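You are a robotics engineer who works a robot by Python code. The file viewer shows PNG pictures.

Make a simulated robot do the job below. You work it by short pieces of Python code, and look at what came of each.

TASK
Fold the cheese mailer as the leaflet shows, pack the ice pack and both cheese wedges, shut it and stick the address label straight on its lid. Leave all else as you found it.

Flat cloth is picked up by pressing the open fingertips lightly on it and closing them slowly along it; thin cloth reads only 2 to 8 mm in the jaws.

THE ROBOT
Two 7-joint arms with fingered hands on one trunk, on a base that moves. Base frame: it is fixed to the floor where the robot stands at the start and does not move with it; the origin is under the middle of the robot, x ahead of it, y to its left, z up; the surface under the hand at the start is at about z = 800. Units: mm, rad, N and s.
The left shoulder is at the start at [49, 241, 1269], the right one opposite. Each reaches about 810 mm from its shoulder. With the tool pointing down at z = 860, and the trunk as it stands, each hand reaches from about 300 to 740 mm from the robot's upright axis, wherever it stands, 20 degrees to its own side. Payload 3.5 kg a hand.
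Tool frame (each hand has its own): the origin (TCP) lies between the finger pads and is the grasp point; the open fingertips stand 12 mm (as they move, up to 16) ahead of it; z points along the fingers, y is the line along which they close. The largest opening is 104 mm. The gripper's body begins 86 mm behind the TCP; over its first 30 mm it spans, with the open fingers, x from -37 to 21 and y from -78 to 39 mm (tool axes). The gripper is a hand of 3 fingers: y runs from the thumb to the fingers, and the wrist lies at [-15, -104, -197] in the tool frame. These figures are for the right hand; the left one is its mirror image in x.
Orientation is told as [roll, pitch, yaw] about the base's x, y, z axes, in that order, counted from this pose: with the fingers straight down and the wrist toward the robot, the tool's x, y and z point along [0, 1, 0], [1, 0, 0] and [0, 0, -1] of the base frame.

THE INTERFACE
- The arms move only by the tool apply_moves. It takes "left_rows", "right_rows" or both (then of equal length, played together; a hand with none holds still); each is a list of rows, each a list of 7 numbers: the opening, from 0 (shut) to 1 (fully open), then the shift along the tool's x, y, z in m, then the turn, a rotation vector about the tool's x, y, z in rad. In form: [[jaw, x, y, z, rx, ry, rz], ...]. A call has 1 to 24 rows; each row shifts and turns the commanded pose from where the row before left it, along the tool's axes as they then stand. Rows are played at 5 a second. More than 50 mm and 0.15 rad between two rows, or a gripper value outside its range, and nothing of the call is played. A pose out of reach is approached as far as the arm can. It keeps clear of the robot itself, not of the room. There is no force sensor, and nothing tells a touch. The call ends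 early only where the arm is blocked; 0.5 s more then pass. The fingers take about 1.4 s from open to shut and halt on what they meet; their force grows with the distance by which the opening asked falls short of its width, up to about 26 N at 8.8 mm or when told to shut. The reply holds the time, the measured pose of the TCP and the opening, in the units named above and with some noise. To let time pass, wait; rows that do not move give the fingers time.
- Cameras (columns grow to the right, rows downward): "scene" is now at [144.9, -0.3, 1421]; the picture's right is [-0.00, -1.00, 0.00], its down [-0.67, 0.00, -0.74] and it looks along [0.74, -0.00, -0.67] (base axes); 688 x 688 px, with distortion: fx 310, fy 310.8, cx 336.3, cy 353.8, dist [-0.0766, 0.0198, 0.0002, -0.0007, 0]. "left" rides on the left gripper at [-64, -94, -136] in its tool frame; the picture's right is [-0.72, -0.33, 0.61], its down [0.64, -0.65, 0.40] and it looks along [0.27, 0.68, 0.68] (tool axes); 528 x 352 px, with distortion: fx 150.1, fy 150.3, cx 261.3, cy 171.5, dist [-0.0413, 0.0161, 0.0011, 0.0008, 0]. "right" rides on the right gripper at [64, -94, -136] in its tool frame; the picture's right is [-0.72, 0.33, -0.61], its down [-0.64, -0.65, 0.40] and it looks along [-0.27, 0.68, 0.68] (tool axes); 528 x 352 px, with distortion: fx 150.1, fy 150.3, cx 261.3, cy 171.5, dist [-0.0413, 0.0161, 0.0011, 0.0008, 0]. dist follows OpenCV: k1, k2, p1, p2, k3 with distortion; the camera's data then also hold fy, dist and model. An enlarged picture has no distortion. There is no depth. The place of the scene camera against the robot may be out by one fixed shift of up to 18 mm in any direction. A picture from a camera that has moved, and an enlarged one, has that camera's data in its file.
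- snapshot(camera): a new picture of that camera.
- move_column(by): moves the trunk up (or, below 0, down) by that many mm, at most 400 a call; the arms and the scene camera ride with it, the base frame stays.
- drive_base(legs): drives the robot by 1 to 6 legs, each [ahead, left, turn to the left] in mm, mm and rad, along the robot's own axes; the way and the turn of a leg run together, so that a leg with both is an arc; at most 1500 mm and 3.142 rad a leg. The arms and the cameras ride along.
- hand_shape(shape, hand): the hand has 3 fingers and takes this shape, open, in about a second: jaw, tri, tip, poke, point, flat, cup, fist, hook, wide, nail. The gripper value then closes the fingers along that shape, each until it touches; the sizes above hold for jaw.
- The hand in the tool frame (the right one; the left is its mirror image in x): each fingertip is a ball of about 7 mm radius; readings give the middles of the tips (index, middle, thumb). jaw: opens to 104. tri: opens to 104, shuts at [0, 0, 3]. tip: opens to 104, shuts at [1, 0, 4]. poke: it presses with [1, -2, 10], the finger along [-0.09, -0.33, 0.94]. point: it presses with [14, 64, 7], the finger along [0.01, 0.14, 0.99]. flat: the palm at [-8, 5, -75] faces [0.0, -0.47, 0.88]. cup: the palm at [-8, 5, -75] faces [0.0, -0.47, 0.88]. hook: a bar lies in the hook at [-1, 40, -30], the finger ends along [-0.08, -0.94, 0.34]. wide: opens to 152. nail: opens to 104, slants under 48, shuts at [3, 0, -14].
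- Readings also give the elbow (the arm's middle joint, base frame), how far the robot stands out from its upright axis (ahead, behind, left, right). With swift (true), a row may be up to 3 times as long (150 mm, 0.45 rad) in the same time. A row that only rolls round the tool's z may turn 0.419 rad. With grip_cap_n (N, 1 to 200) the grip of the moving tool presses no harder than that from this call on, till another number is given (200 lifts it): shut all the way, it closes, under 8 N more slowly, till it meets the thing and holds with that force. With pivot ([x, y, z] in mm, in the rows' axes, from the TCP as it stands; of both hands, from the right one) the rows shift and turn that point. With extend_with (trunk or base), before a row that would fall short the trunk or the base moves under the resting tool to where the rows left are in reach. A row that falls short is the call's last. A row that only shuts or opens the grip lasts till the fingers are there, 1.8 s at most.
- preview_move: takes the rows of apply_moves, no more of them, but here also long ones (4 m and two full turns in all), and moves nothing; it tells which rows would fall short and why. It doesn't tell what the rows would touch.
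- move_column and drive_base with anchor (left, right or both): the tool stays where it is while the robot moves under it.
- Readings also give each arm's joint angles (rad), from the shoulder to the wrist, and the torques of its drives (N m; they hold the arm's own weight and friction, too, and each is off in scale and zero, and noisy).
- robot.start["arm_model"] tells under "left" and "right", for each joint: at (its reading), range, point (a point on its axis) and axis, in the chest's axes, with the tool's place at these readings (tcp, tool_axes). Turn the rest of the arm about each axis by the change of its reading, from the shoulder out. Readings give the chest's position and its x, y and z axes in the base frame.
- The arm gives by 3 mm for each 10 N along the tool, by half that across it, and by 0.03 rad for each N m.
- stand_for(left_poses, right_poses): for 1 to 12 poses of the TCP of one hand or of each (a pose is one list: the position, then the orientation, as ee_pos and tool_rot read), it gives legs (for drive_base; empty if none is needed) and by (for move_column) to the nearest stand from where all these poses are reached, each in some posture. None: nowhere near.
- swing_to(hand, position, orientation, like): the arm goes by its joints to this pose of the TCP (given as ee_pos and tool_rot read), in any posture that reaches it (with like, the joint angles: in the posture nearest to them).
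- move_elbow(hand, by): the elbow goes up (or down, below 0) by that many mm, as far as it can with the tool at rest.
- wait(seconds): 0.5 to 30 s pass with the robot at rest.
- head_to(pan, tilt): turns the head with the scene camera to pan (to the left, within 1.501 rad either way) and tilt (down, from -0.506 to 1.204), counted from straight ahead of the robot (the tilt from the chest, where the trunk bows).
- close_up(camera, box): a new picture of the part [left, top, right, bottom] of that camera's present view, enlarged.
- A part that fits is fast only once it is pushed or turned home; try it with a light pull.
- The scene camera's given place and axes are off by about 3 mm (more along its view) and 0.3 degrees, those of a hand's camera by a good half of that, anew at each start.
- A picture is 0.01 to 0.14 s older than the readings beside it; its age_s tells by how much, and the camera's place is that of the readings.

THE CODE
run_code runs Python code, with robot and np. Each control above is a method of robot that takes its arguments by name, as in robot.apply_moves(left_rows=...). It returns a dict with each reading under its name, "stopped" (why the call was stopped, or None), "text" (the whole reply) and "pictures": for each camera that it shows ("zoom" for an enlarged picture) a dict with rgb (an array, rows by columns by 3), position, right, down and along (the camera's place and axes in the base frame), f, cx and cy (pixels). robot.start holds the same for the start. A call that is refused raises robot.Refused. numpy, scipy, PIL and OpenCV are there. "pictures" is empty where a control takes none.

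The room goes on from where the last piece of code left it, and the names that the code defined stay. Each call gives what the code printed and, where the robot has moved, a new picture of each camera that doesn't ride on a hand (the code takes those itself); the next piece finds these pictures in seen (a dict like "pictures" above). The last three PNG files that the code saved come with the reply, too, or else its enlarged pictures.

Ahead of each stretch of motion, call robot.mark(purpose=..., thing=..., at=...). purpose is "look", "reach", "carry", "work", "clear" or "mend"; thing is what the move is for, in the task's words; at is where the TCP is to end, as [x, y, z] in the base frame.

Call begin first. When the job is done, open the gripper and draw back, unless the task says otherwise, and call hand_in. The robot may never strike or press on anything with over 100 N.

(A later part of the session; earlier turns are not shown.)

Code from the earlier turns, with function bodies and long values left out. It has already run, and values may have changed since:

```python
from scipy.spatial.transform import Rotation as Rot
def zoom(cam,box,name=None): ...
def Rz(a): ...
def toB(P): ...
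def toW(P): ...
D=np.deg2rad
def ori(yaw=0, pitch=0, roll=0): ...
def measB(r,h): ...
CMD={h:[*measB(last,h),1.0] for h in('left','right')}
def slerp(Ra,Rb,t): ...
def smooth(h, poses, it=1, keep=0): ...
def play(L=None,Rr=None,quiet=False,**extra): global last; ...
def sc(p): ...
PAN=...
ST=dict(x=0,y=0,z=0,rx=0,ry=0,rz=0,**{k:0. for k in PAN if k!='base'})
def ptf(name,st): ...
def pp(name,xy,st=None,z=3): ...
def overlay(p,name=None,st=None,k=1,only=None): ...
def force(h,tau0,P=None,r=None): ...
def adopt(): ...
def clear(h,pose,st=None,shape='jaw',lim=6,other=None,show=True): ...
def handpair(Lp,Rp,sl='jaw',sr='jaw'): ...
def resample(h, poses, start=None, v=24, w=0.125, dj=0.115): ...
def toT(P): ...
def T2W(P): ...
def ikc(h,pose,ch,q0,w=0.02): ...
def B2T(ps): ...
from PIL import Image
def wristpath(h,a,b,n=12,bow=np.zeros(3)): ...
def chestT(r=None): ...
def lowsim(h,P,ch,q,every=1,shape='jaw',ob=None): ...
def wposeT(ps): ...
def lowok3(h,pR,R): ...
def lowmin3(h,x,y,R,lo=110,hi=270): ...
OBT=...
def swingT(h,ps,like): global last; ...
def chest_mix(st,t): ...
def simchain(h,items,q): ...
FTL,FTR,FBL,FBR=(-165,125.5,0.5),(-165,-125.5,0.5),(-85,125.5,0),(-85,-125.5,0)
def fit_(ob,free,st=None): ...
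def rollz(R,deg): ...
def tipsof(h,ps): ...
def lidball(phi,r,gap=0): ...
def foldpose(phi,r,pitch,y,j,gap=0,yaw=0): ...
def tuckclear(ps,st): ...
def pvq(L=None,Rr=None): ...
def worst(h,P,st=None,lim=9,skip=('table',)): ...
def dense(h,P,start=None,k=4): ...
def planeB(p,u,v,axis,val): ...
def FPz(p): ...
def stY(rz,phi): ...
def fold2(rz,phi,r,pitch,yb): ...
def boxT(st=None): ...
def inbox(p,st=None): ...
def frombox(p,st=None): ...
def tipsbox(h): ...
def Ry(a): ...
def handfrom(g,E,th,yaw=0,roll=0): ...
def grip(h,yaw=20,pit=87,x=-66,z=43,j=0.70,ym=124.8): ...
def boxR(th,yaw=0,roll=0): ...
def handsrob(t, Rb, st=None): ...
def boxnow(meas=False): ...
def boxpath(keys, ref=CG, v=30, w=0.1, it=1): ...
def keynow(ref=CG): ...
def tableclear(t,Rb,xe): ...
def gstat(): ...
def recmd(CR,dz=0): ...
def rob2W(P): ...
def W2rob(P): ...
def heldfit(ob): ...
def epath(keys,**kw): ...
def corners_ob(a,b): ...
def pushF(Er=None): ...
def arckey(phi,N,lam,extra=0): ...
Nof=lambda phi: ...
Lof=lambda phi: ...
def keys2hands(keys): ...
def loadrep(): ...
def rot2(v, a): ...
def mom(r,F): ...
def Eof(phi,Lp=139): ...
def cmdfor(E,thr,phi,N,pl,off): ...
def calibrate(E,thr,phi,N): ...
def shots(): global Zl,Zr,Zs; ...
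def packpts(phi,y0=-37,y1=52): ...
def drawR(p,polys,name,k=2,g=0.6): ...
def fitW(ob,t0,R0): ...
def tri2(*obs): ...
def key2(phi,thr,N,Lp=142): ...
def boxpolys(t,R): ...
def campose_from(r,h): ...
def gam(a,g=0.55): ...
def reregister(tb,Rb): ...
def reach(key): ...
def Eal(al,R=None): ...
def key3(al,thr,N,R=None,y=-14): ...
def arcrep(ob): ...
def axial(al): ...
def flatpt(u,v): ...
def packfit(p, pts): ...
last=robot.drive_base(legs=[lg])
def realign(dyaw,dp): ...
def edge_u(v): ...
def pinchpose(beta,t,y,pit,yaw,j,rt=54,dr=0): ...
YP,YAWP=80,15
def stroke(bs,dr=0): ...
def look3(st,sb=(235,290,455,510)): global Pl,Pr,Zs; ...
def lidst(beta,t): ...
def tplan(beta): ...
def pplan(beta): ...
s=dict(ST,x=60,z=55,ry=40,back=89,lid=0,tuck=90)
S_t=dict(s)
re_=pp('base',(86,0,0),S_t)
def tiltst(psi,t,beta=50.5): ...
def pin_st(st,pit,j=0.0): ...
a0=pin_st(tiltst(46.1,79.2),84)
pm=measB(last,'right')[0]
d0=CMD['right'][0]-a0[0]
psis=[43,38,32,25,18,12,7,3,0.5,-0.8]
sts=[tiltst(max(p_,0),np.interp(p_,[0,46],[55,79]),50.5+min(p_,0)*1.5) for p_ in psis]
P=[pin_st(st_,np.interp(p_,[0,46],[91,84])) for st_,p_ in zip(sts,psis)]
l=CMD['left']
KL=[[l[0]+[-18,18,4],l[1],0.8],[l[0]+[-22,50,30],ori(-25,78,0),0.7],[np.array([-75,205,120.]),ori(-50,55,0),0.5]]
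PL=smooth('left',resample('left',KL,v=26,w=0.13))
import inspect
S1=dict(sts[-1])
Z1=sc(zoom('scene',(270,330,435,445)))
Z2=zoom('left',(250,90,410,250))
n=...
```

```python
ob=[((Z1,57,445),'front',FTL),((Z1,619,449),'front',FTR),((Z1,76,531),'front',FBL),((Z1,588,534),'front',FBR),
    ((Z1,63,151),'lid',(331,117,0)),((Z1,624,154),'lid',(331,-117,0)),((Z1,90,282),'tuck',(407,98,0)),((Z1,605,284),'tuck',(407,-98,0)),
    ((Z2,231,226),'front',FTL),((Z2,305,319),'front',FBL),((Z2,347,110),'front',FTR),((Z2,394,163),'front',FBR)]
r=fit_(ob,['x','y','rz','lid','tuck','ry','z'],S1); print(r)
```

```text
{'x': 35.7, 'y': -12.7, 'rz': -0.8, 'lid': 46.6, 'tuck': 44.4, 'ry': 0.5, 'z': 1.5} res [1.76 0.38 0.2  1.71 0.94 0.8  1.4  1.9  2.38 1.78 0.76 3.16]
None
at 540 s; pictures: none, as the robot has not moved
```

```python
print(S1)
ST.update({k:float(v) for k,v in S1.items()})
adopt(); print(ST, B2T(np.zeros(3)))
for h in CMD: print(h,np.round(CMD[h][0],1),np.round(CMD[h][1],2).tolist(),CMD[h][2])
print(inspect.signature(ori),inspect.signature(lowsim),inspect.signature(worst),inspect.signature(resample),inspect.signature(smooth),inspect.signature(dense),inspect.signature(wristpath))
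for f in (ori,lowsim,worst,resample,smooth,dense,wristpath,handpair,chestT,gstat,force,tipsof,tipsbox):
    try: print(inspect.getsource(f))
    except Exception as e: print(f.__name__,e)
```

```text
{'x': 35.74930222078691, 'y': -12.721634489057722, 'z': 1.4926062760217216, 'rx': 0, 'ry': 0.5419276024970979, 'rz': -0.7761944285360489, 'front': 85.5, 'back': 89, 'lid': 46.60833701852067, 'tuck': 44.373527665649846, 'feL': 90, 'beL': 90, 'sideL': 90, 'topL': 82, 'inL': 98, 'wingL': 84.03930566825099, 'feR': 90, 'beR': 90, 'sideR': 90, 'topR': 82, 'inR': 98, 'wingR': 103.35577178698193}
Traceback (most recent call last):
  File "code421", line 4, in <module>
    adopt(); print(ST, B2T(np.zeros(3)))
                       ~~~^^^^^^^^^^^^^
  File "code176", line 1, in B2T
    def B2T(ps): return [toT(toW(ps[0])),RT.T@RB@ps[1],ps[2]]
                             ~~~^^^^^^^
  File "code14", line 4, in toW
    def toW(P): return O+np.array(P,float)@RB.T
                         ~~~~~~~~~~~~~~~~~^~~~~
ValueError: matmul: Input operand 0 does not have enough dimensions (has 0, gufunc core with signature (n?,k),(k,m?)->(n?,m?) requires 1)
at 540 s; pictures: none, as the robot has not moved
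```

```python
print(ST, toT(toW(np.zeros(3))))
for h in CMD: print(h,np.round(CMD[h][0],1),np.round(CMD[h][1],2).tolist(),CMD[h][2])
```

```text
{'x': 0, 'y': 0, 'z': 0, 'rx': 0, 'ry': 0, 'rz': 0, 'front': 85.5, 'back': 89.0, 'lid': 46.60833701852067, 'tuck': 44.373527665649846, 'feL': 90.0, 'beL': 90.0, 'sideL': 90.0, 'topL': 82.0, 'inL': 98.0, 'wingL': 84.03930566825099, 'feR': 90.0, 'beR': 90.0, 'sideR': 90.0, 'topR': 82.0, 'inR': 98.0, 'wingR': 103.35577178698193} [   93.4  -1057.54     0.  ]
left [-113.7  216.2  120. ] [[0.76, 0.37, 0.53], [0.65, -0.43, -0.62], [-0.0, 0.82, -0.57]] 0.5
right [-83.   77.1 202.6] [[-0.27, -0.02, 0.96], [0.96, -0.0, 0.27], [0.0, 1.0, 0.02]] 0.0
at 540 s; pictures: none, as the robot has not moved
```

```python
ch=chestT(); qL=np.array(last['left_joint angles']); qR=np.array(last['right_joint angles'])
res=[]
def Rlean(tilt,lean,yaw=0,flip=False):
    # closing axis along box y (thumb outside on the left); tilt: wrist leans out to the left; lean: wrist leans to the front
    R=ori(90 if flip else -90,0,0)
    return Rz(D(yaw))@Rot.from_euler('y',-D(lean)).as_matrix()@Rot.from_euler('x',-D(tilt)).as_matrix()@R
for flip in (False,True):
  for tilt in (-10,0,10,20,30):
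    for lean in (0,15,30,40,50,60):
      for yaw in (0,15):
        for x in (-62,-55,-48):
          R=Rlean(tilt,lean,yaw,flip); p=np.array([x,125.5,66.])-R@np.array([0,0,3.3])
          o={}
          for j in (0.1,0.35):
            for k,v in clear('left',[p,R,j],ST,lim=40,other=CMD['right'],show=False).items():
                if k.split('-')[-1] in('sideL','inL','topL','feL') and (k.split('-')[0] in('itip','mtip','ttip') or j<0.2): continue
                o[k]=min(o.get(k,99),v)
          k=min(o,key=o.get); res.append((o[k],flip,tilt,lean,yaw,x,k))
res.sort(reverse=True)
for r in res[:25]:
    _,flip,tilt,lean,yaw,x,k=r; R=Rlean(tilt,lean,yaw,flip); p=np.array([x,125.5,66.])
    q,e=ikc('left',B2T([p,R,0]),ch,qL); print(r,np.round(q,2),e)
print(Rlean(20,0)[:,2])
```

```text
(13.0, False, 10, 30, 0, -48, 'index-front') [ 1.15  0.73 -1.32  1.53 -1.43  0.59  1.78] 0.1
(12.3, False, 0, 30, 0, -48, 'thumb-sideL') [ 1.9   0.49 -2.43  1.62  0.06  0.02  0.92] 0.1
(12.1, False, 10, 30, 15, -48, 'middle-inL') [ 1.68  0.67 -2.13  1.69  0.36 -0.15  0.54] 0.1
(12.1, False, 10, 30, 15, -55, 'index-front') [ 1.66  0.7  -2.1   1.73  0.4  -0.18  0.47] 0.1
(10.7, False, 20, 30, 15, -55, 'middle-inL') [ 1.49  0.78 -1.94  1.65 -0.13  0.05  0.85] 0.1
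(10.7, False, 10, 40, 15, -48, 'index-front') [ 1.31  0.78 -1.69  1.77  0.41 -0.35  0.06] 0.1
(9.8, False, 20, 40, 15, -48, 'index-front') [ 1.33  0.81 -1.77  1.69 -0.08 -0.05  0.56] 0.1
(9.0, False, 20, 30, 15, -48, 'middle-wingL') [ 1.49  0.77 -1.93  1.62 -0.16  0.07  0.89] 0.1
(8.7, False, 30, 40, 15, -48, 'index-front') [ 1.02  0.81 -1.36  1.56 -0.54  0.27  0.82] 0.1
(8.7, False, 0, 30, 15, -48, 'thumb-sideL') [ 1.17  0.68 -1.37  1.72  0.84 -0.73 -0.34] 0.1
(8.7, False, 0, 30, 15, -55, 'thumb-sideL') [ 1.17  0.7  -1.37  1.76  0.82 -0.74 -0.31] 0.1
(8.1, False, 0, 15, 0, -62, 'index-front') [ 1.02  0.54 -0.96  1.47  1.35 -1.11 -1.03] 0.1
(7.5, False, -10, 30, 0, -48, 'palm-tuck') [ 1.18  0.63 -1.31  1.66  1.   -0.87 -0.67] 0.1
(7.4, False, 20, 30, 0, -55, 'index-front') [ 1.17  0.75 -1.41  1.44 -0.87  0.58  1.27] 0.1
(7.3, False, 0, 30, 15, -62, 'index-front') [ 1.16  0.71 -1.37  1.79  0.8  -0.75 -0.29] 0.1
(7.2, False, 10, 30, 0, -55, 'index-front') [ 1.1   0.74 -1.26  1.57 -1.49  0.61  1.82] 0.2
(7.1, False, 0, 40, 15, -48, 'thumb-sideL') [ 1.13  0.7  -1.41  1.81  0.5  -0.71 -0.16] 0.1
(6.9, False, 0, 30, 0, -55, 'index-front') [ 1.9   0.51 -2.43  1.65  0.1  -0.    0.88] 0.1
(6.7, False, 20, 30, 0, -48, 'middle-wingL') [ 1.18  0.73 -1.41  1.4  -0.86  0.59  1.26] 0.1
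(6.7, False, 0, 40, 15, -55, 'index-front') [ 1.11  0.71 -1.39  1.84  0.48 -0.72 -0.15] 0.1
(6.6, False, 30, 30, 15, -55, 'middle-wingL') [ 1.1   0.81 -1.43  1.53 -0.56  0.34  1.04] 0.1
(6.5, False, 20, 40, 0, -48, 'index-front') [ 1.12  0.78 -1.4   1.49 -0.82  0.46  1.05] 0.1
(6.3, False, 10, 30, 15, -62, 'index-front') [ 1.63  0.72 -2.06  1.76  0.46 -0.21  0.39] 0.1
(6.2, False, 0, 15, 15, -62, 'palm-wingL') [ 1.07  0.61 -1.12  1.6   1.18 -0.95 -0.59] 0.1
(6.2, False, -10, 30, 0, -55, 'index-front') [ 1.18  0.64 -1.32  1.7   0.98 -0.87 -0.64] 0.1
[ 0.   -0.34 -0.94]
at 540 s; pictures: none, as the robot has not moved
```

```python
Rg=Rlean(12,30,5); pg=np.array([-50,125.5,65.])-Rg@np.array([0,0,3.3])
way=[[np.array([-100,160,128.]),slerp(CMD['left'][1],Rg,0.75),0.38],[pg-Rg[:,2]*52+np.array([0,-3,0]),Rg,0.34],[pg-Rg[:,2]*22,Rg,0.34],[pg,Rg,0.32]]
PL=smooth('left',resample('left',way,v=17,w=0.13),1,keep=2)
print(len(PL),worst('left',dense('left',PL),ST,lim=14), min(handpair(x,CMD['right']) for x in PL)); print(pvq(PL,None))
lowsim('left',[B2T(x) for x in PL],ch,qL,every=2,ob=OBT)
# right: pinch point in tuck coordinates
pm,Rm=measB(last,'right'); Rt,tt=ptf('tuck',ST); c=(pm+Rm@np.array([0,0,3.3])-tt)@Rt; print('pinch',c)
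def lid2(beta,t): return dict(ST,lid=91-beta,tuck=t)
def pin2(beta,pit,yaw=15.5,j=0):
    st=lid2(beta,beta+pit-91); R=ori(yaw,pit,0); return [pp('tuck',[(c[0],c[1],1.5)],st)-R@np.array([0,0,3.3]),R,j],st
print(pin2(44.4,91)[0][0],CMD['right'][0])
for beta,pit in [(60,91),(80,91),(100,91),(100,85),(110,85),(110,80),(118,80),(118,75),(125,75),(125,70)]:
    ps,st=pin2(beta,pit); o=clear('right',ps,st,lim=25,other=[pg,Rg,0.1],show=False); q,e=ikc('right',B2T(ps),ch,qR)
    print(beta,pit,np.round(ps[0]),{k:v for k,v in o.items() if 'tuck' not in k},np.round(q,2),e,pvq(None,[ps]))
```

```text
11 {'mtip-wingL': 7.2, 'middle-tuck': 7.2, 'middle-wingL': 9.7, 'palm-tuck': 0.0, 'itip-topL': 11.2, 'itip-inL': 9.8, 'index-topL': 12.3, 'mtip-topL': 11.0, 'index-inL': 10.8, 'mtip-inL': 9.5, 'itip-feL': 13.6, 'middle-topL': 12.7, 'middle-inL': 11.3, 'index-front': 12.8, 'mtip-feL': 13.4, 'ttip-sideL': 11.4, 'thumb-sideL': 12.3} (np.float64(23.3), np.str_('middle'), np.str_('thumb'))
every row is in reach
0 [ 0.48  1.06 -0.8   1.78 -0.05  0.41  0.91] 0.0 el [-374. -545. 1051.] {}
2 [ 0.84  1.11 -1.14  1.83 -0.31  0.3   1.1 ] 0.0 el [-338. -540. 1088.] {}
4 [ 1.34  1.08 -1.64  1.87 -0.61  0.21  1.38] 0.0 el [-293. -546. 1138.] {}
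6 [ 1.72  0.9  -2.07  1.84 -0.74  0.13  1.54] 0.0 el [-242. -578. 1191.] {'box': ('mtip', 55)}
8 [ 1.74  0.76 -2.13  1.73 -0.76  0.12  1.55] 0.0 el [-215. -607. 1195.] {'box': ('mtip', 23)}
10 [ 1.59  0.72 -2.01  1.6  -0.75  0.17  1.47] 0.0 el [-209. -618. 1161.] {'top': ('ttip', 54), 'box': ('middle', 6)}
pinch [381.79  77.72  -1.83]
[-84.72  76.84 198.17] [-83.03  77.08 202.62]
60 91 [-50.  77. 225.] {'hands': 53.9} [ 0.86  0.15 -1.42  1.4   1.53  1.22 -1.08] 0.0 every row is in reach
80 91 [  4.  77. 245.] {'hands': 17.1} [ 0.96  0.1  -1.38  1.24  1.56  1.15 -0.97] 0.0 every row is in reach
100 91 [ 61.  77. 245.] {'flange-front': 16.0, 'hands': -19.6} [ 1.06 -0.02 -1.39  0.9   1.53  1.12 -0.74] 0.0 every row is in reach
100 85 [ 61.  77. 251.] {'hands': -4.0} [ 1.05  0.05 -1.33  1.08  1.66  1.   -0.92] 0.0 every row is in reach
110 85 [ 89.  77. 243.] {'hands': -16.3} [ 1.1  -0.03 -1.35  0.86  1.61  0.99 -0.76] 0.0 every row is in reach
110 80 [ 90.  77. 248.] {'hands': -2.5} [ 1.09  0.02 -1.3   1.    1.73  0.89 -0.93] 0.0 every row is in reach
118 80 [110.  77. 239.] {'hands': -5.2} [ 1.13 -0.05 -1.32  0.8   1.66  0.89 -0.77] 0.1 every row is in reach
118 75 [112.  77. 243.] {'hands': 7.1} [ 1.13 -0.   -1.27  0.93  1.81  0.8  -0.96] 0.0 every row is in reach
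125 75 [129.  77. 233.] {'hands': 8.4} [ 1.16 -0.08 -1.29  0.74  1.72  0.79 -0.79] 0.1 every row is in reach
125 70 [130.  77. 237.] {'hands': 20.1} [ 1.16 -0.03 -1.24  0.86  1.89  0.7  -1.  ] 0.0 every row is in reach
at 540 s; pictures: scene
```

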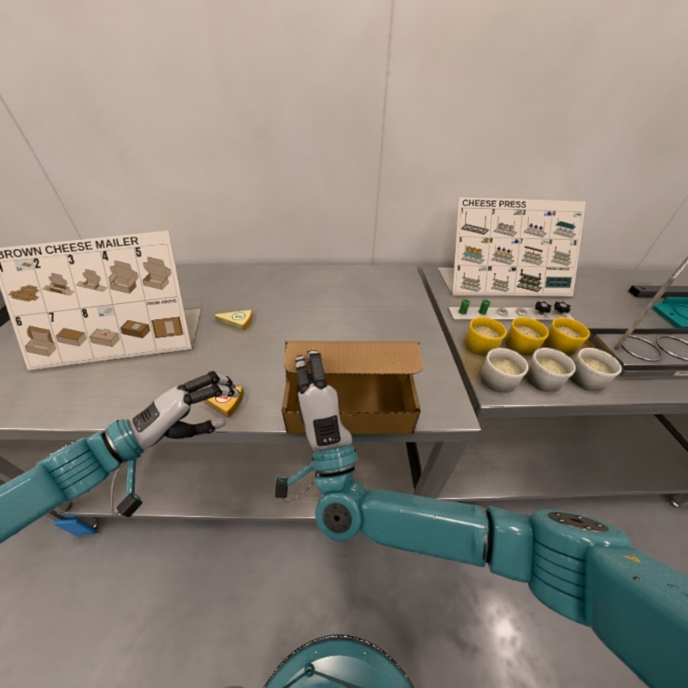

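```python
def LP(x,y,z,tilt,lean,yaw,j):
    R=Rlean(tilt,lean,yaw); return [np.array([x,y,z])-R@np.array([0,0,3.3]),R,j]
def minclr(ps,st=None,final=False):
    o=clear('left',ps,st or ST,lim=60,other=CMD['right'],show=False)
    if final: o={k:v for k,v in o.items() if k.split('-')[-1] not in('sideL','inL','topL','feL')}
    k=min(o,key=o.get); return o[k],k
best=[]
for z in (104,92,80):
    rr=[]
    for x in (-66,-60,-54,-48):
        for tilt in (15,25,35,45):
            for lean in (15,25,35):
                for yaw in (-5,5,15):
                    for y in (122,126,130):
                        rr.append((*minclr(LP(x,y,z,tilt,lean,yaw,0.34)),x,y,tilt,lean,yaw))
    rr.sort(reverse=True); print(z,rr[:5])
```

```text
104 [(14.1, 'middle-wingL', -66, 126, 25, 35, -5), (12.2, 'middle-wingL', -60, 126, 25, 35, -5), (12.0, 'ttip-topL', -66, 122, 25, 35, -5), (11.9, 'palm-tuck', -48, 122, 25, 35, -5), (11.9, 'palm-tuck', -54, 122, 25, 35, -5)]
92 [(11.9, 'ttip-sideL', -60, 126, 25, 35, 15), (11.9, 'ttip-sideL', -66, 126, 25, 35, 15), (11.7, 'ttip-sideL', -60, 126, 25, 35, 5), (11.7, 'ttip-sideL', -66, 126, 25, 35, 5), (11.6, 'mtip-wingL', -54, 126, 25, 35, 15)]
80 [(12.4, 'itip-inL', -48, 126, 15, 35, 5), (12.4, 'itip-inL', -54, 126, 15, 35, 5), (12.3, 'mtip-inL', -54, 126, 15, 25, 5), (12.3, 'mtip-inL', -60, 126, 15, 25, 5), (12.0, 'palm-wingL', -48, 126, 15, 25, 5)]
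at 540 s; pictures: none, as the robot has not moved
```

```python
G=LP(-51,125.5,64,15,31,5,0.32)
way=[LP(-92,170,116,40,38,-8,0.38),LP(-72,135,110,29,38,-5,0.34),LP(-64,125,100,23,36,-2,0.34),LP(-57,125,85,18,34,3,0.34),G]
PL=smooth('left',resample('left',way,v=17,w=0.13),1,keep=3)
print(len(PL),worst('left',dense('left',PL),ST,lim=13), min(handpair(x,CMD['right']) for x in dense('left',PL))); print(pvq(PL,None))
Gc=[G[0],G[1],0.1]
bs=np.array([47,52,58,65,72,79,86,93,100,106,112,117,121,124.]); pits=np.interp(bs,[44,70,100,124],[91,89,77,69])
P=[];sts=[]
for b,pt in zip(bs,pits):
    ps,st=pin2(b,pt); ps[0]=ps[0]+np.array([1.7,0,4.4])*np.interp(b,[44,70],[1,0.3]); P.append(ps); sts.append(st)
print([ (int(b),handpair(Gc,x)[0]) for b,x in zip(bs,P)]); print({k:v for k,v in worst('right',P,sts,lim=20).items()}); print(pvq(None,P))
print([round(float(np.linalg.norm(a[0]-b[0]))) for a,b in zip([CMD['right']]+P,P)])
```

```text
14 {'mtip-wingL': 8.7, 'middle-wingL': 10.9, 'ttip-sideL': 11.1, 'palm-tuck': 12.0, 'ttip-topL': 12.3, 'thumb-sideL': 12.4, 'itip-inL': 11.9, 'index-inL': 12.2, 'mtip-inL': 10.7, 'index-front': 10.7, 'mtip-topL': 12.6, 'middle-inL': 11.4, 'middle-topL': 12.9} (np.float64(33.7), np.str_('palm'), np.str_('ttip'))
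every row is in reach
[(47, np.float64(44.4)), (52, np.float64(51.8)), (58, np.float64(58.6)), (65, np.float64(56.9)), (72, np.float64(42.1)), (79, np.float64(33.1)), (86, np.float64(28.5)), (93, np.float64(28.7)), (100, np.float64(26.3)), (106, np.float64(24.1)), (112, np.float64(23.2)), (117, np.float64(24.4)), (121, np.float64(26.5)), (124, np.float64(28.5))]
{'mtip-tuck': 0.5, 'itip-tuck': -0.2, 'ttip-tuck': -5.3, 'index-tuck': 2.2, 'middle-tuck': 3.4, 'thumb-tuck': -5.2}
every row is in reach
[7, 14, 17, 20, 20, 21, 21, 21, 20, 17, 17, 14, 11, 8]
at 540 s; pictures: scene
```

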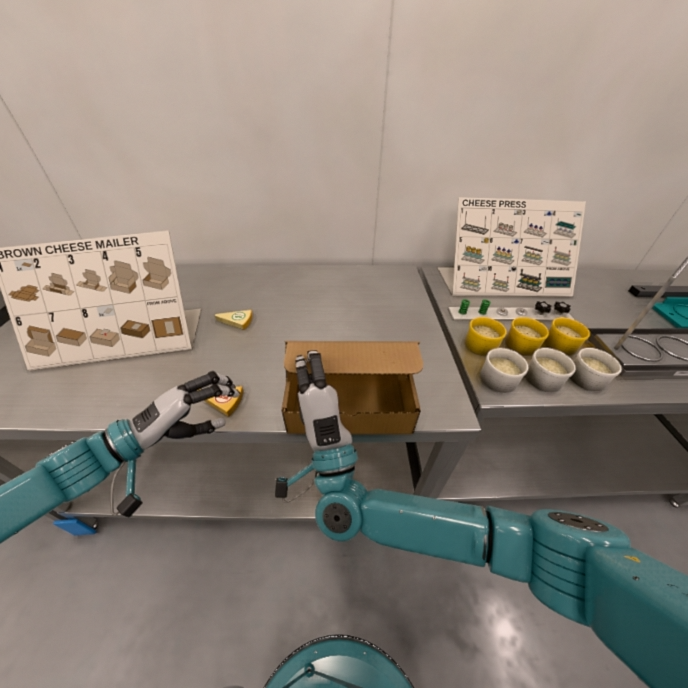

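```python
robot.mark(purpose='reach',thing='cheese mailer (hold its side wall)',at=[float(x) for x in toW(G[0])])
play(PL,None)
print(tipsbox('left'))
Z1=sc(zoom('scene',(235,340,345,450))); Image.fromarray(gam(Z1['rgb'],0.7)).save('a.png')
Z2=zoom('left',(170,110,350,230)); Image.fromarray(gam(Z2['rgb'],0.7)).save('b.png')
Z3=robot.snapshot(camera='right')['pictures']['right']; q=dict(Z3); q['rgb']=gam(Z3['rgb'],0.7); overlay(q,'c.png',k=2,only=('topL','sideL','front'))
```

```text
left tcp [-53.01 129.58  69.3 ] err [-0.3   3.37  2.57] rot err deg [-0.43 -0.23  0.47] gap 33.6 q [ 1.26  0.8  -1.55  1.59 -1.18  0.36  1.67]
right tcp [-83.97  77.22 202.3 ] err [-0.94  0.14 -0.32] rot err deg [ 0.28 -0.22 -0.73] gap 0.0 q [ 0.79  0.15 -1.46  1.43  1.47  1.29 -1.1 ]
[[-56.8, 105.1, 68.6], [-42.5, 106.6, 77.5], [-49.8, 153.2, 61.0]]
at 544 s; pictures: scene, a.png, b.png, c.png
```

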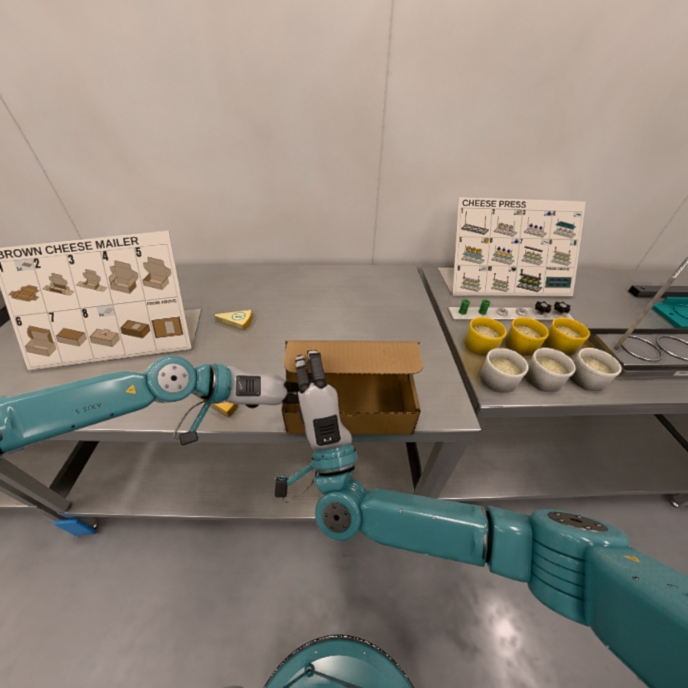

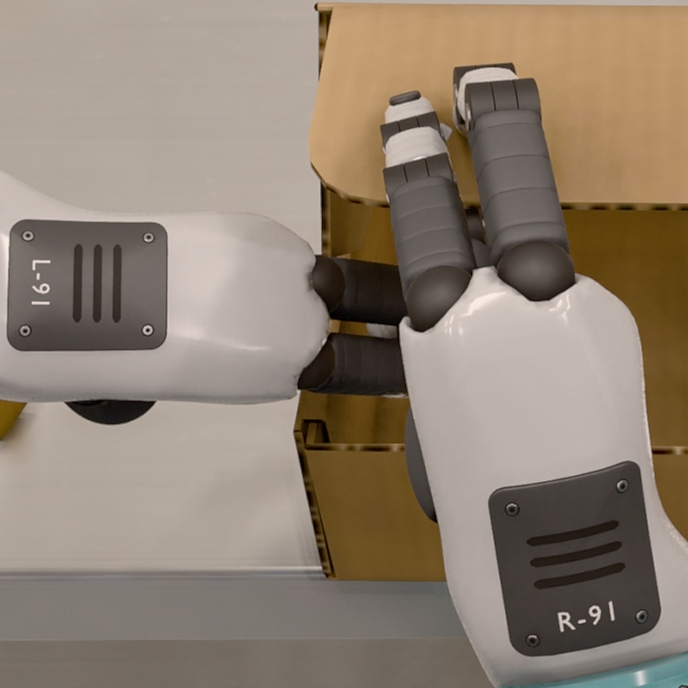

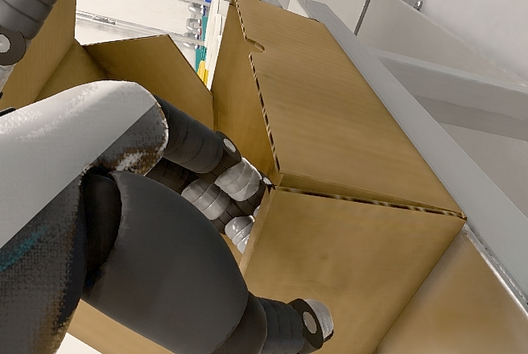

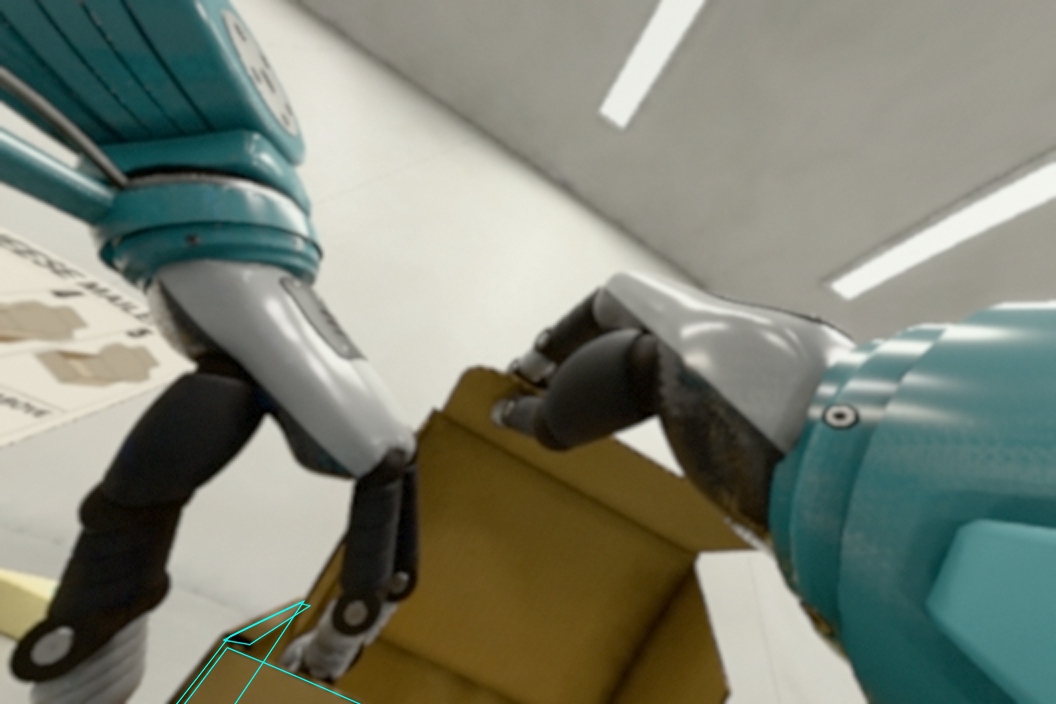

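```python
G2=[G[0]+np.array([0,-2.0,-7.]),G[1],0.0]
robot.mark(purpose='reach',thing='cheese mailer (hold its side wall)',at=[float(x) for x in toW(G2[0])])
play([[G[0]+np.array([0,-1.5,-4.]),G[1],0.25],[G2[0],G[1],0.17],G2],None)
gstat(); print(tipsbox('left'))
tauL=np.array(last['left_joint torques']); tauR=np.array(last['right_joint torques'])
Z2=zoom('left',(170,110,350,230)); Image.fromarray(gam(Z2['rgb'],0.7)).save('b.png')
```

```text
left tcp [-54.51 126.08  59.5 ] err [-1.8   1.87 -0.23] rot err deg [-0.41  0.1   0.22] gap 5.5 q [ 1.24  0.78 -1.55  1.57 -1.17  0.36  1.65]
right tcp [-84.08  77.79 202.3 ] err [-1.05  0.71 -0.32] rot err deg [ 0.26 -0.23 -0.68] gap 0.0 q [ 0.79  0.15 -1.46  1.43  1.47  1.29 -1.1 ]
left [[-5.2, 7.8, 4.2], [10.2, 10.1, 3.8], [0.4, -10.1, 2.8]] 5.5 err [-1.8  1.9 -0.2] [-0.4  0.1  0.2] [ 1.24  0.78 -1.55  1.57 -1.17  0.36  1.65]
right [[5.4, 3.1, 3.9], [-10.6, 3.7, 1.6], [0.0, -7.4, 2.0]] 0.0 err [-1.   0.7 -0.3] [ 0.3 -0.2 -0.7] [ 0.78  0.15 -1.46  1.43  1.47  1.29 -1.1 ]
[[-57.1, 117.1, 55.1], [-44.3, 116.3, 63.9], [-52.3, 135.3, 55.1]]
at 546 s; pictures: scene, b.png
```

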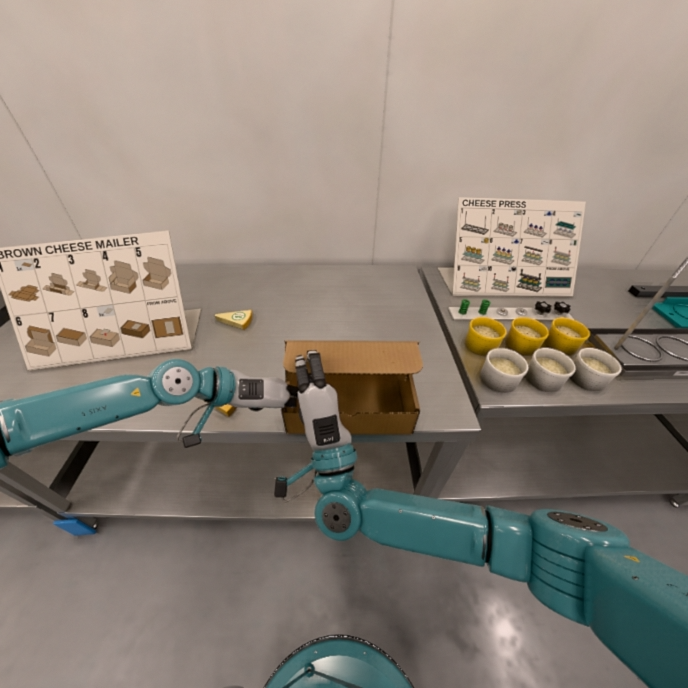

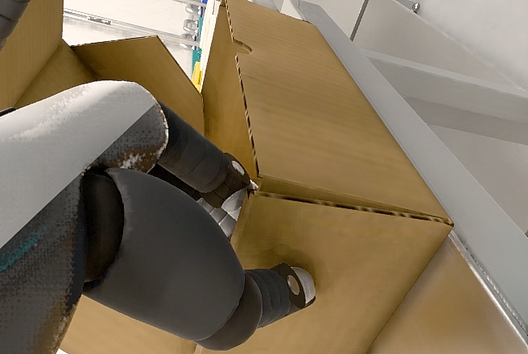

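```python
G3=[G2[0]+np.array([0,0,-2.]),G2[1],0.0]
robot.mark(purpose='work',thing='mailer lid (open it wide)',at=[float(x) for x in toW(P[-1][0])])
play([G3]*8,P[:8])
gstat(); print(force('left',tauL)[0].round(1),force('right',tauR)[0].round(1))
look3(sts[7],(235,270,475,510))
```

```text
left tcp [-54.07 125.81  59.7 ] err [-1.36  1.6   1.97] rot err deg [-0.65  0.    0.48] gap 5.0 q [ 1.24  0.78 -1.54  1.57 -1.17  0.36  1.65]
right tcp [ 41.18  79.38 260.7 ] err [-1.39  2.53  1.67] rot err deg [ 0.39 -0.62 -0.53] gap 0.0 q [ 1.01  0.11 -1.28  1.31  1.83  0.96 -1.18]
left [[-6.3, 7.6, 4.3], [10.8, 10.0, 3.8], [0.4, -10.1, 2.8]] 5.0 err [-1.4  1.6  2. ] [-0.6  0.   0.5] [ 1.24  0.78 -1.54  1.57 -1.17  0.36  1.65]
right [[5.4, 3.1, 3.9], [-11.3, 2.9, 2.7], [1.0, -8.9, 1.9]] 0.0 err [-1.4  2.5  1.7] [ 0.4 -0.6 -0.5] [ 1.01  0.11 -1.28  1.31  1.83  0.96 -1.18]
[-1.9  1.  -2.9] [ 8.1 -0.8  0.5]
at 548 s; pictures: scene, c.png, b.png, a.png
```

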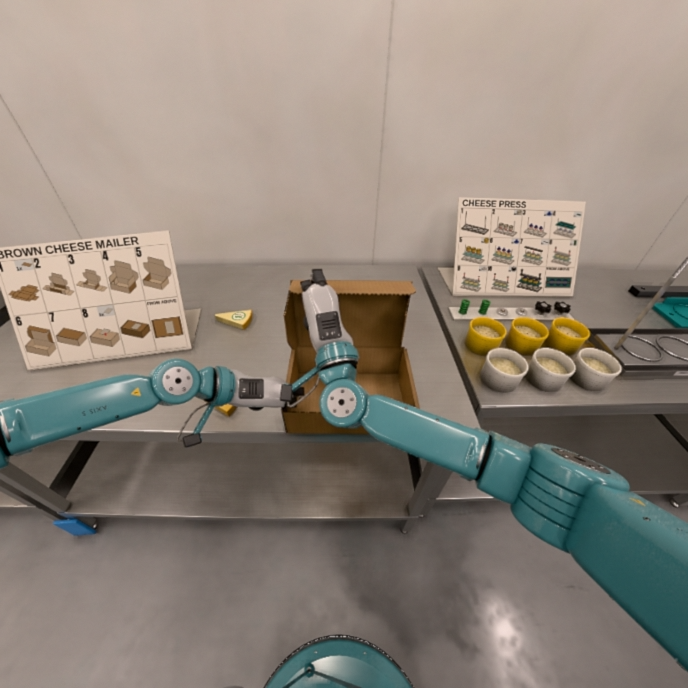

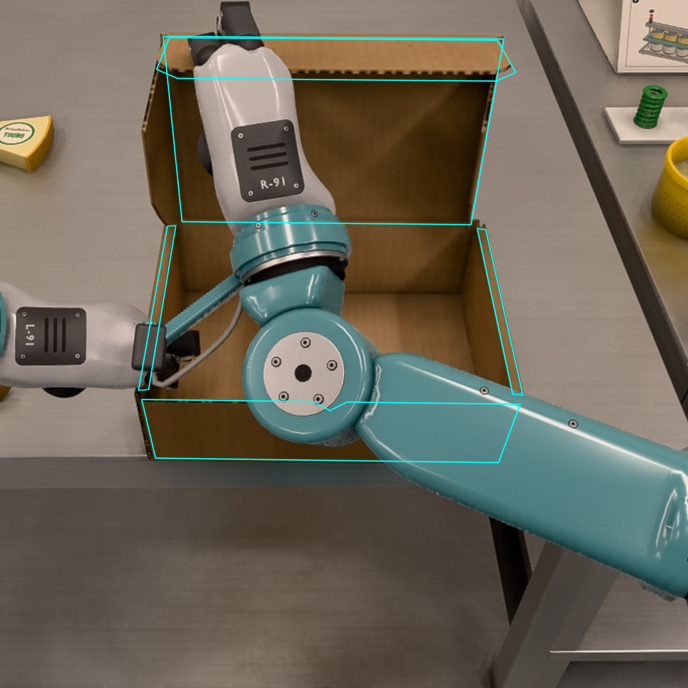

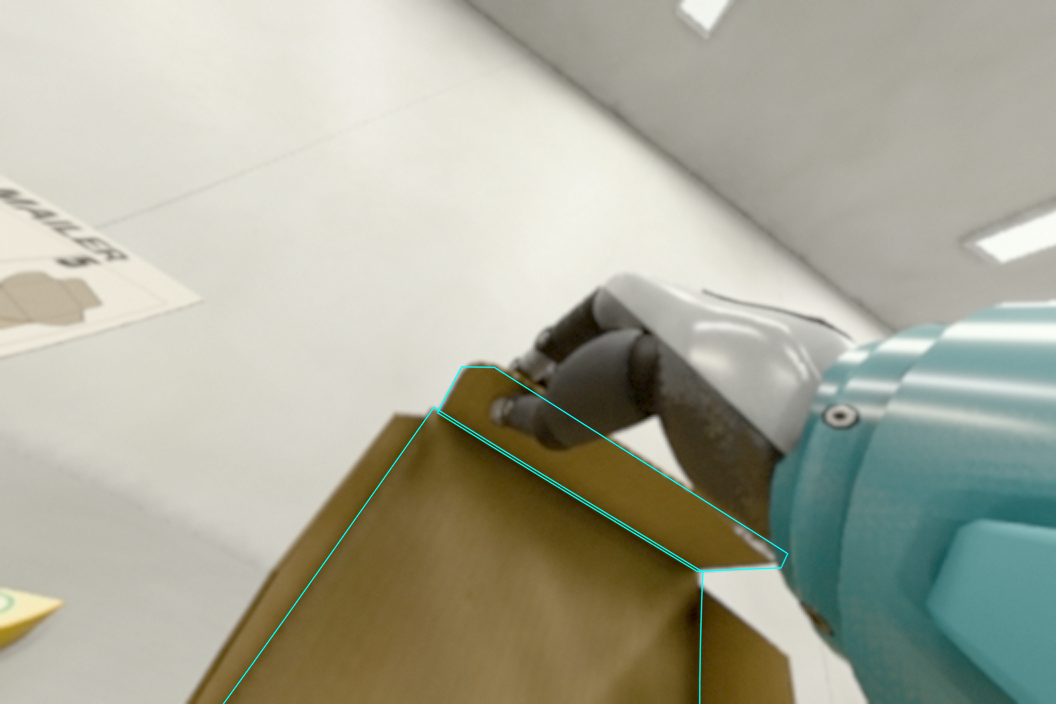

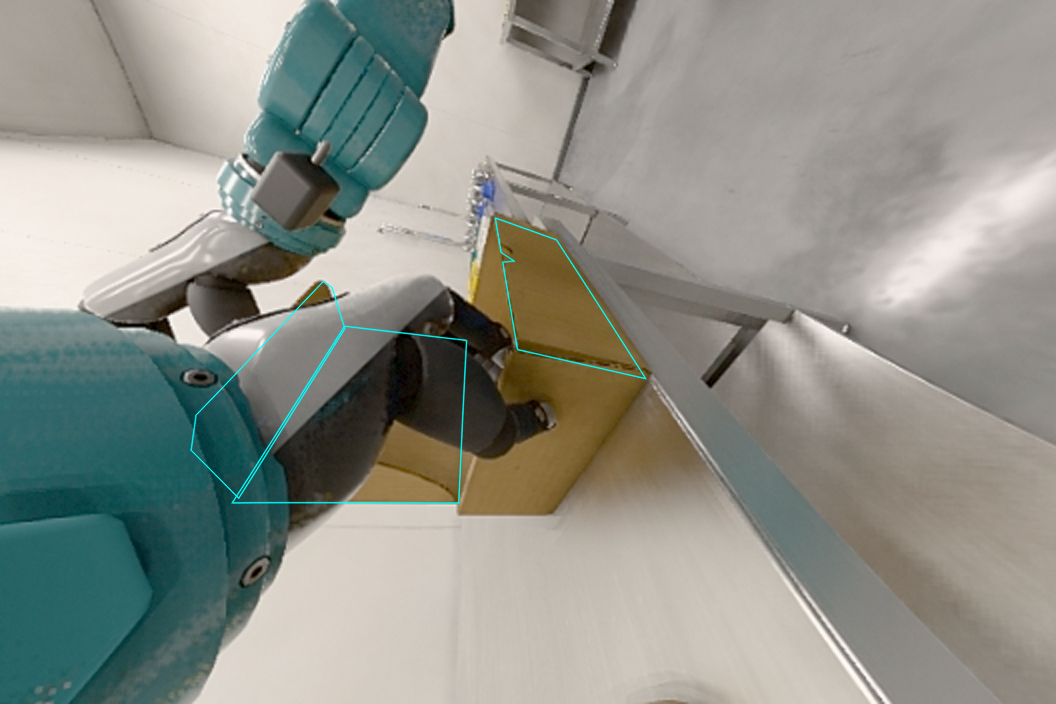

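```python
P2=[[p[0]+np.array([0,0,-1.5]),p[1],0.0] for p in P[8:]]
play(None,P2)
gstat(); print(force('left',tauL)[0].round(1))
look3(sts[-1],(235,250,475,490))
```

```text
left tcp [-54.32 126.01  59.5 ] err [-1.61  1.8   1.77] rot err deg [-0.59 -0.    0.42] gap 4.7 q [ 1.24  0.78 -1.54  1.56 -1.17  0.36  1.64]
right tcp [127.84  75.28 242.1 ] err [-0.75 -1.61  2.62] rot err deg [ 0.52 -0.21 -1.06] gap 0.0 q [ 1.16 -0.02 -1.23  0.91  1.96  0.71 -1.08]
left [[-5.4, 7.2, 4.1], [12.4, 10.0, 4.1], [0.4, -10.1, 2.8]] 4.7 err [-1.6  1.8  1.8] [-0.6 -0.   0.4] [ 1.24  0.78 -1.54  1.56 -1.17  0.36  1.64]
right [[6.6, 4.1, 3.9], [-11.3, 2.9, 2.7], [1.7, -6.7, 1.5]] 0.0 err [-0.7 -1.6  2.6] [ 0.5 -0.2 -1.1] [ 1.16 -0.02 -1.23  0.91  1.96  0.71 -1.08]
[-0.6 -0.5 -3.2]
at 550 s; pictures: scene, c.png, b.png, a.png
```

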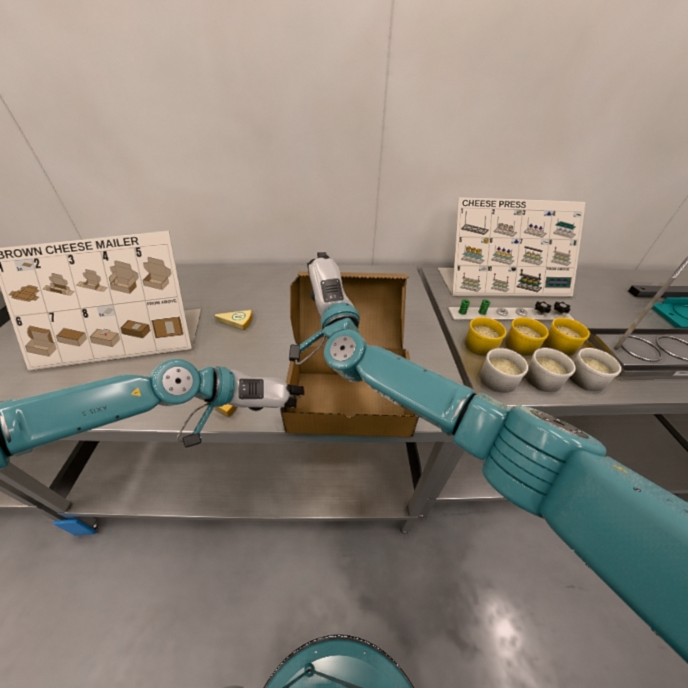

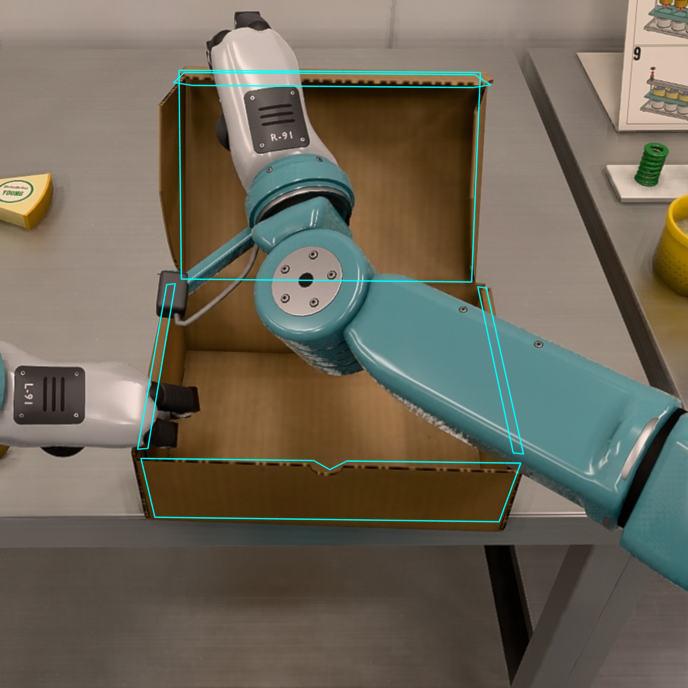

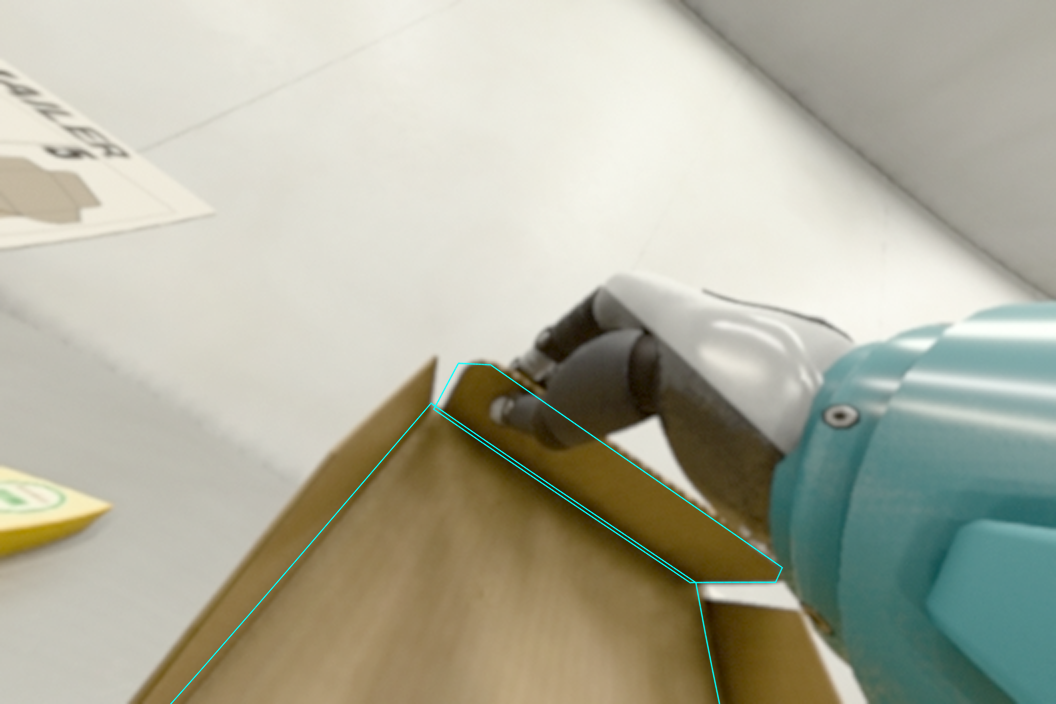

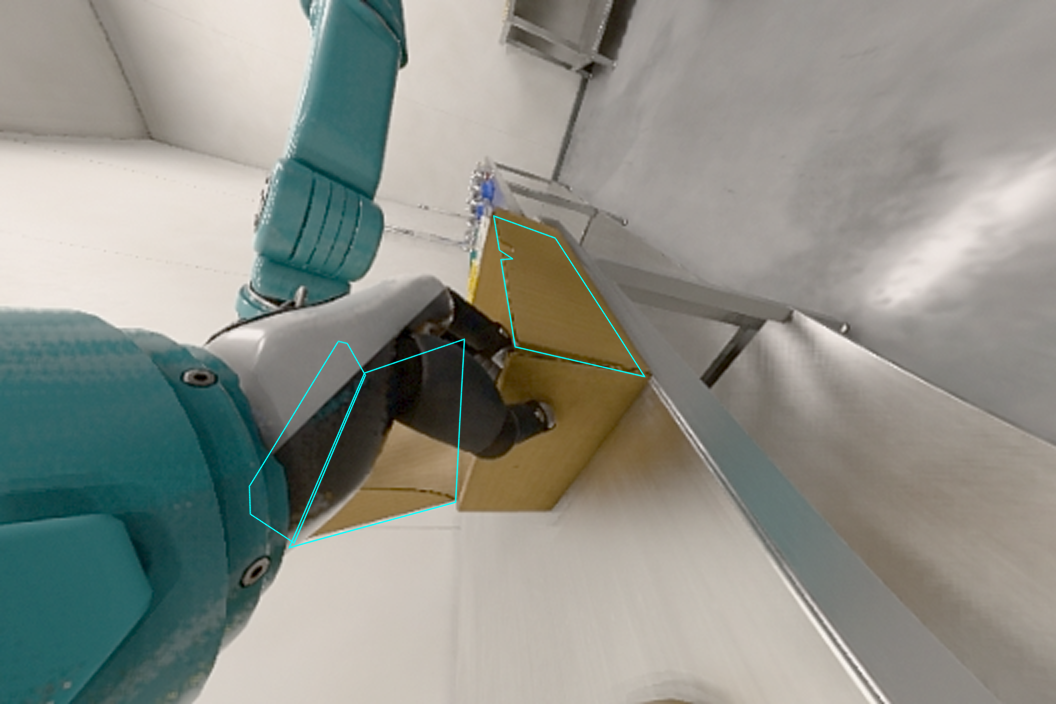

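```python
n=6; P=[];PL=[]
for i in range(1,n+1):
    s=i/n; s2=s*s*(3-2*s); b=124-(124-88)*s2; dx=45*s2
    ps,st=pin2(b,69); P.append([ps[0]+np.array([dx,0,0.5]),ps[1],0.0]); PL.append([G2[0]+np.array([dx,0,0.5]),G2[1],0.0])
P+= [[P[-1][0],P[-1][1],0.34]]; PL+=[PL[-1]]
print([np.round(p[0]).tolist() for p in P]); print(pvq(PL,P))
robot.mark(purpose='work',thing='cheese mailer (slide it onto the table, lid open)',at=[float(x) for x in toW(PL[-1][0])])
play(PL,P)
S1=dict(st,x=45); look3(S1,(235,250,475,490))
```

```text
[[125.0, 77.0, 244.0], [116.0, 77.0, 253.0], [104.0, 77.0, 262.0], [91.0, 77.0, 267.0], [80.0, 77.0, 268.0], [76.0, 77.0, 268.0], [76.0, 77.0, 268.0]]
every row is in reach
left tcp [ -7.29 125.64  62.9 ] err [0.42 1.43 2.67] rot err deg [-0.47  0.16  0.38] gap 4.5 q [ 1.23  0.66 -1.44  1.33 -1.07  0.5   1.49]
right tcp [ 74.81  76.14 266.7 ] err [-0.83 -0.75 -1.4 ] rot err deg [ 0.29 -0.14 -0.62] gap 35.4 q [ 1.09  0.1  -1.21  1.32  2.18  0.84 -1.42]
at 552 s; pictures: scene, c.png, b.png, a.png
```

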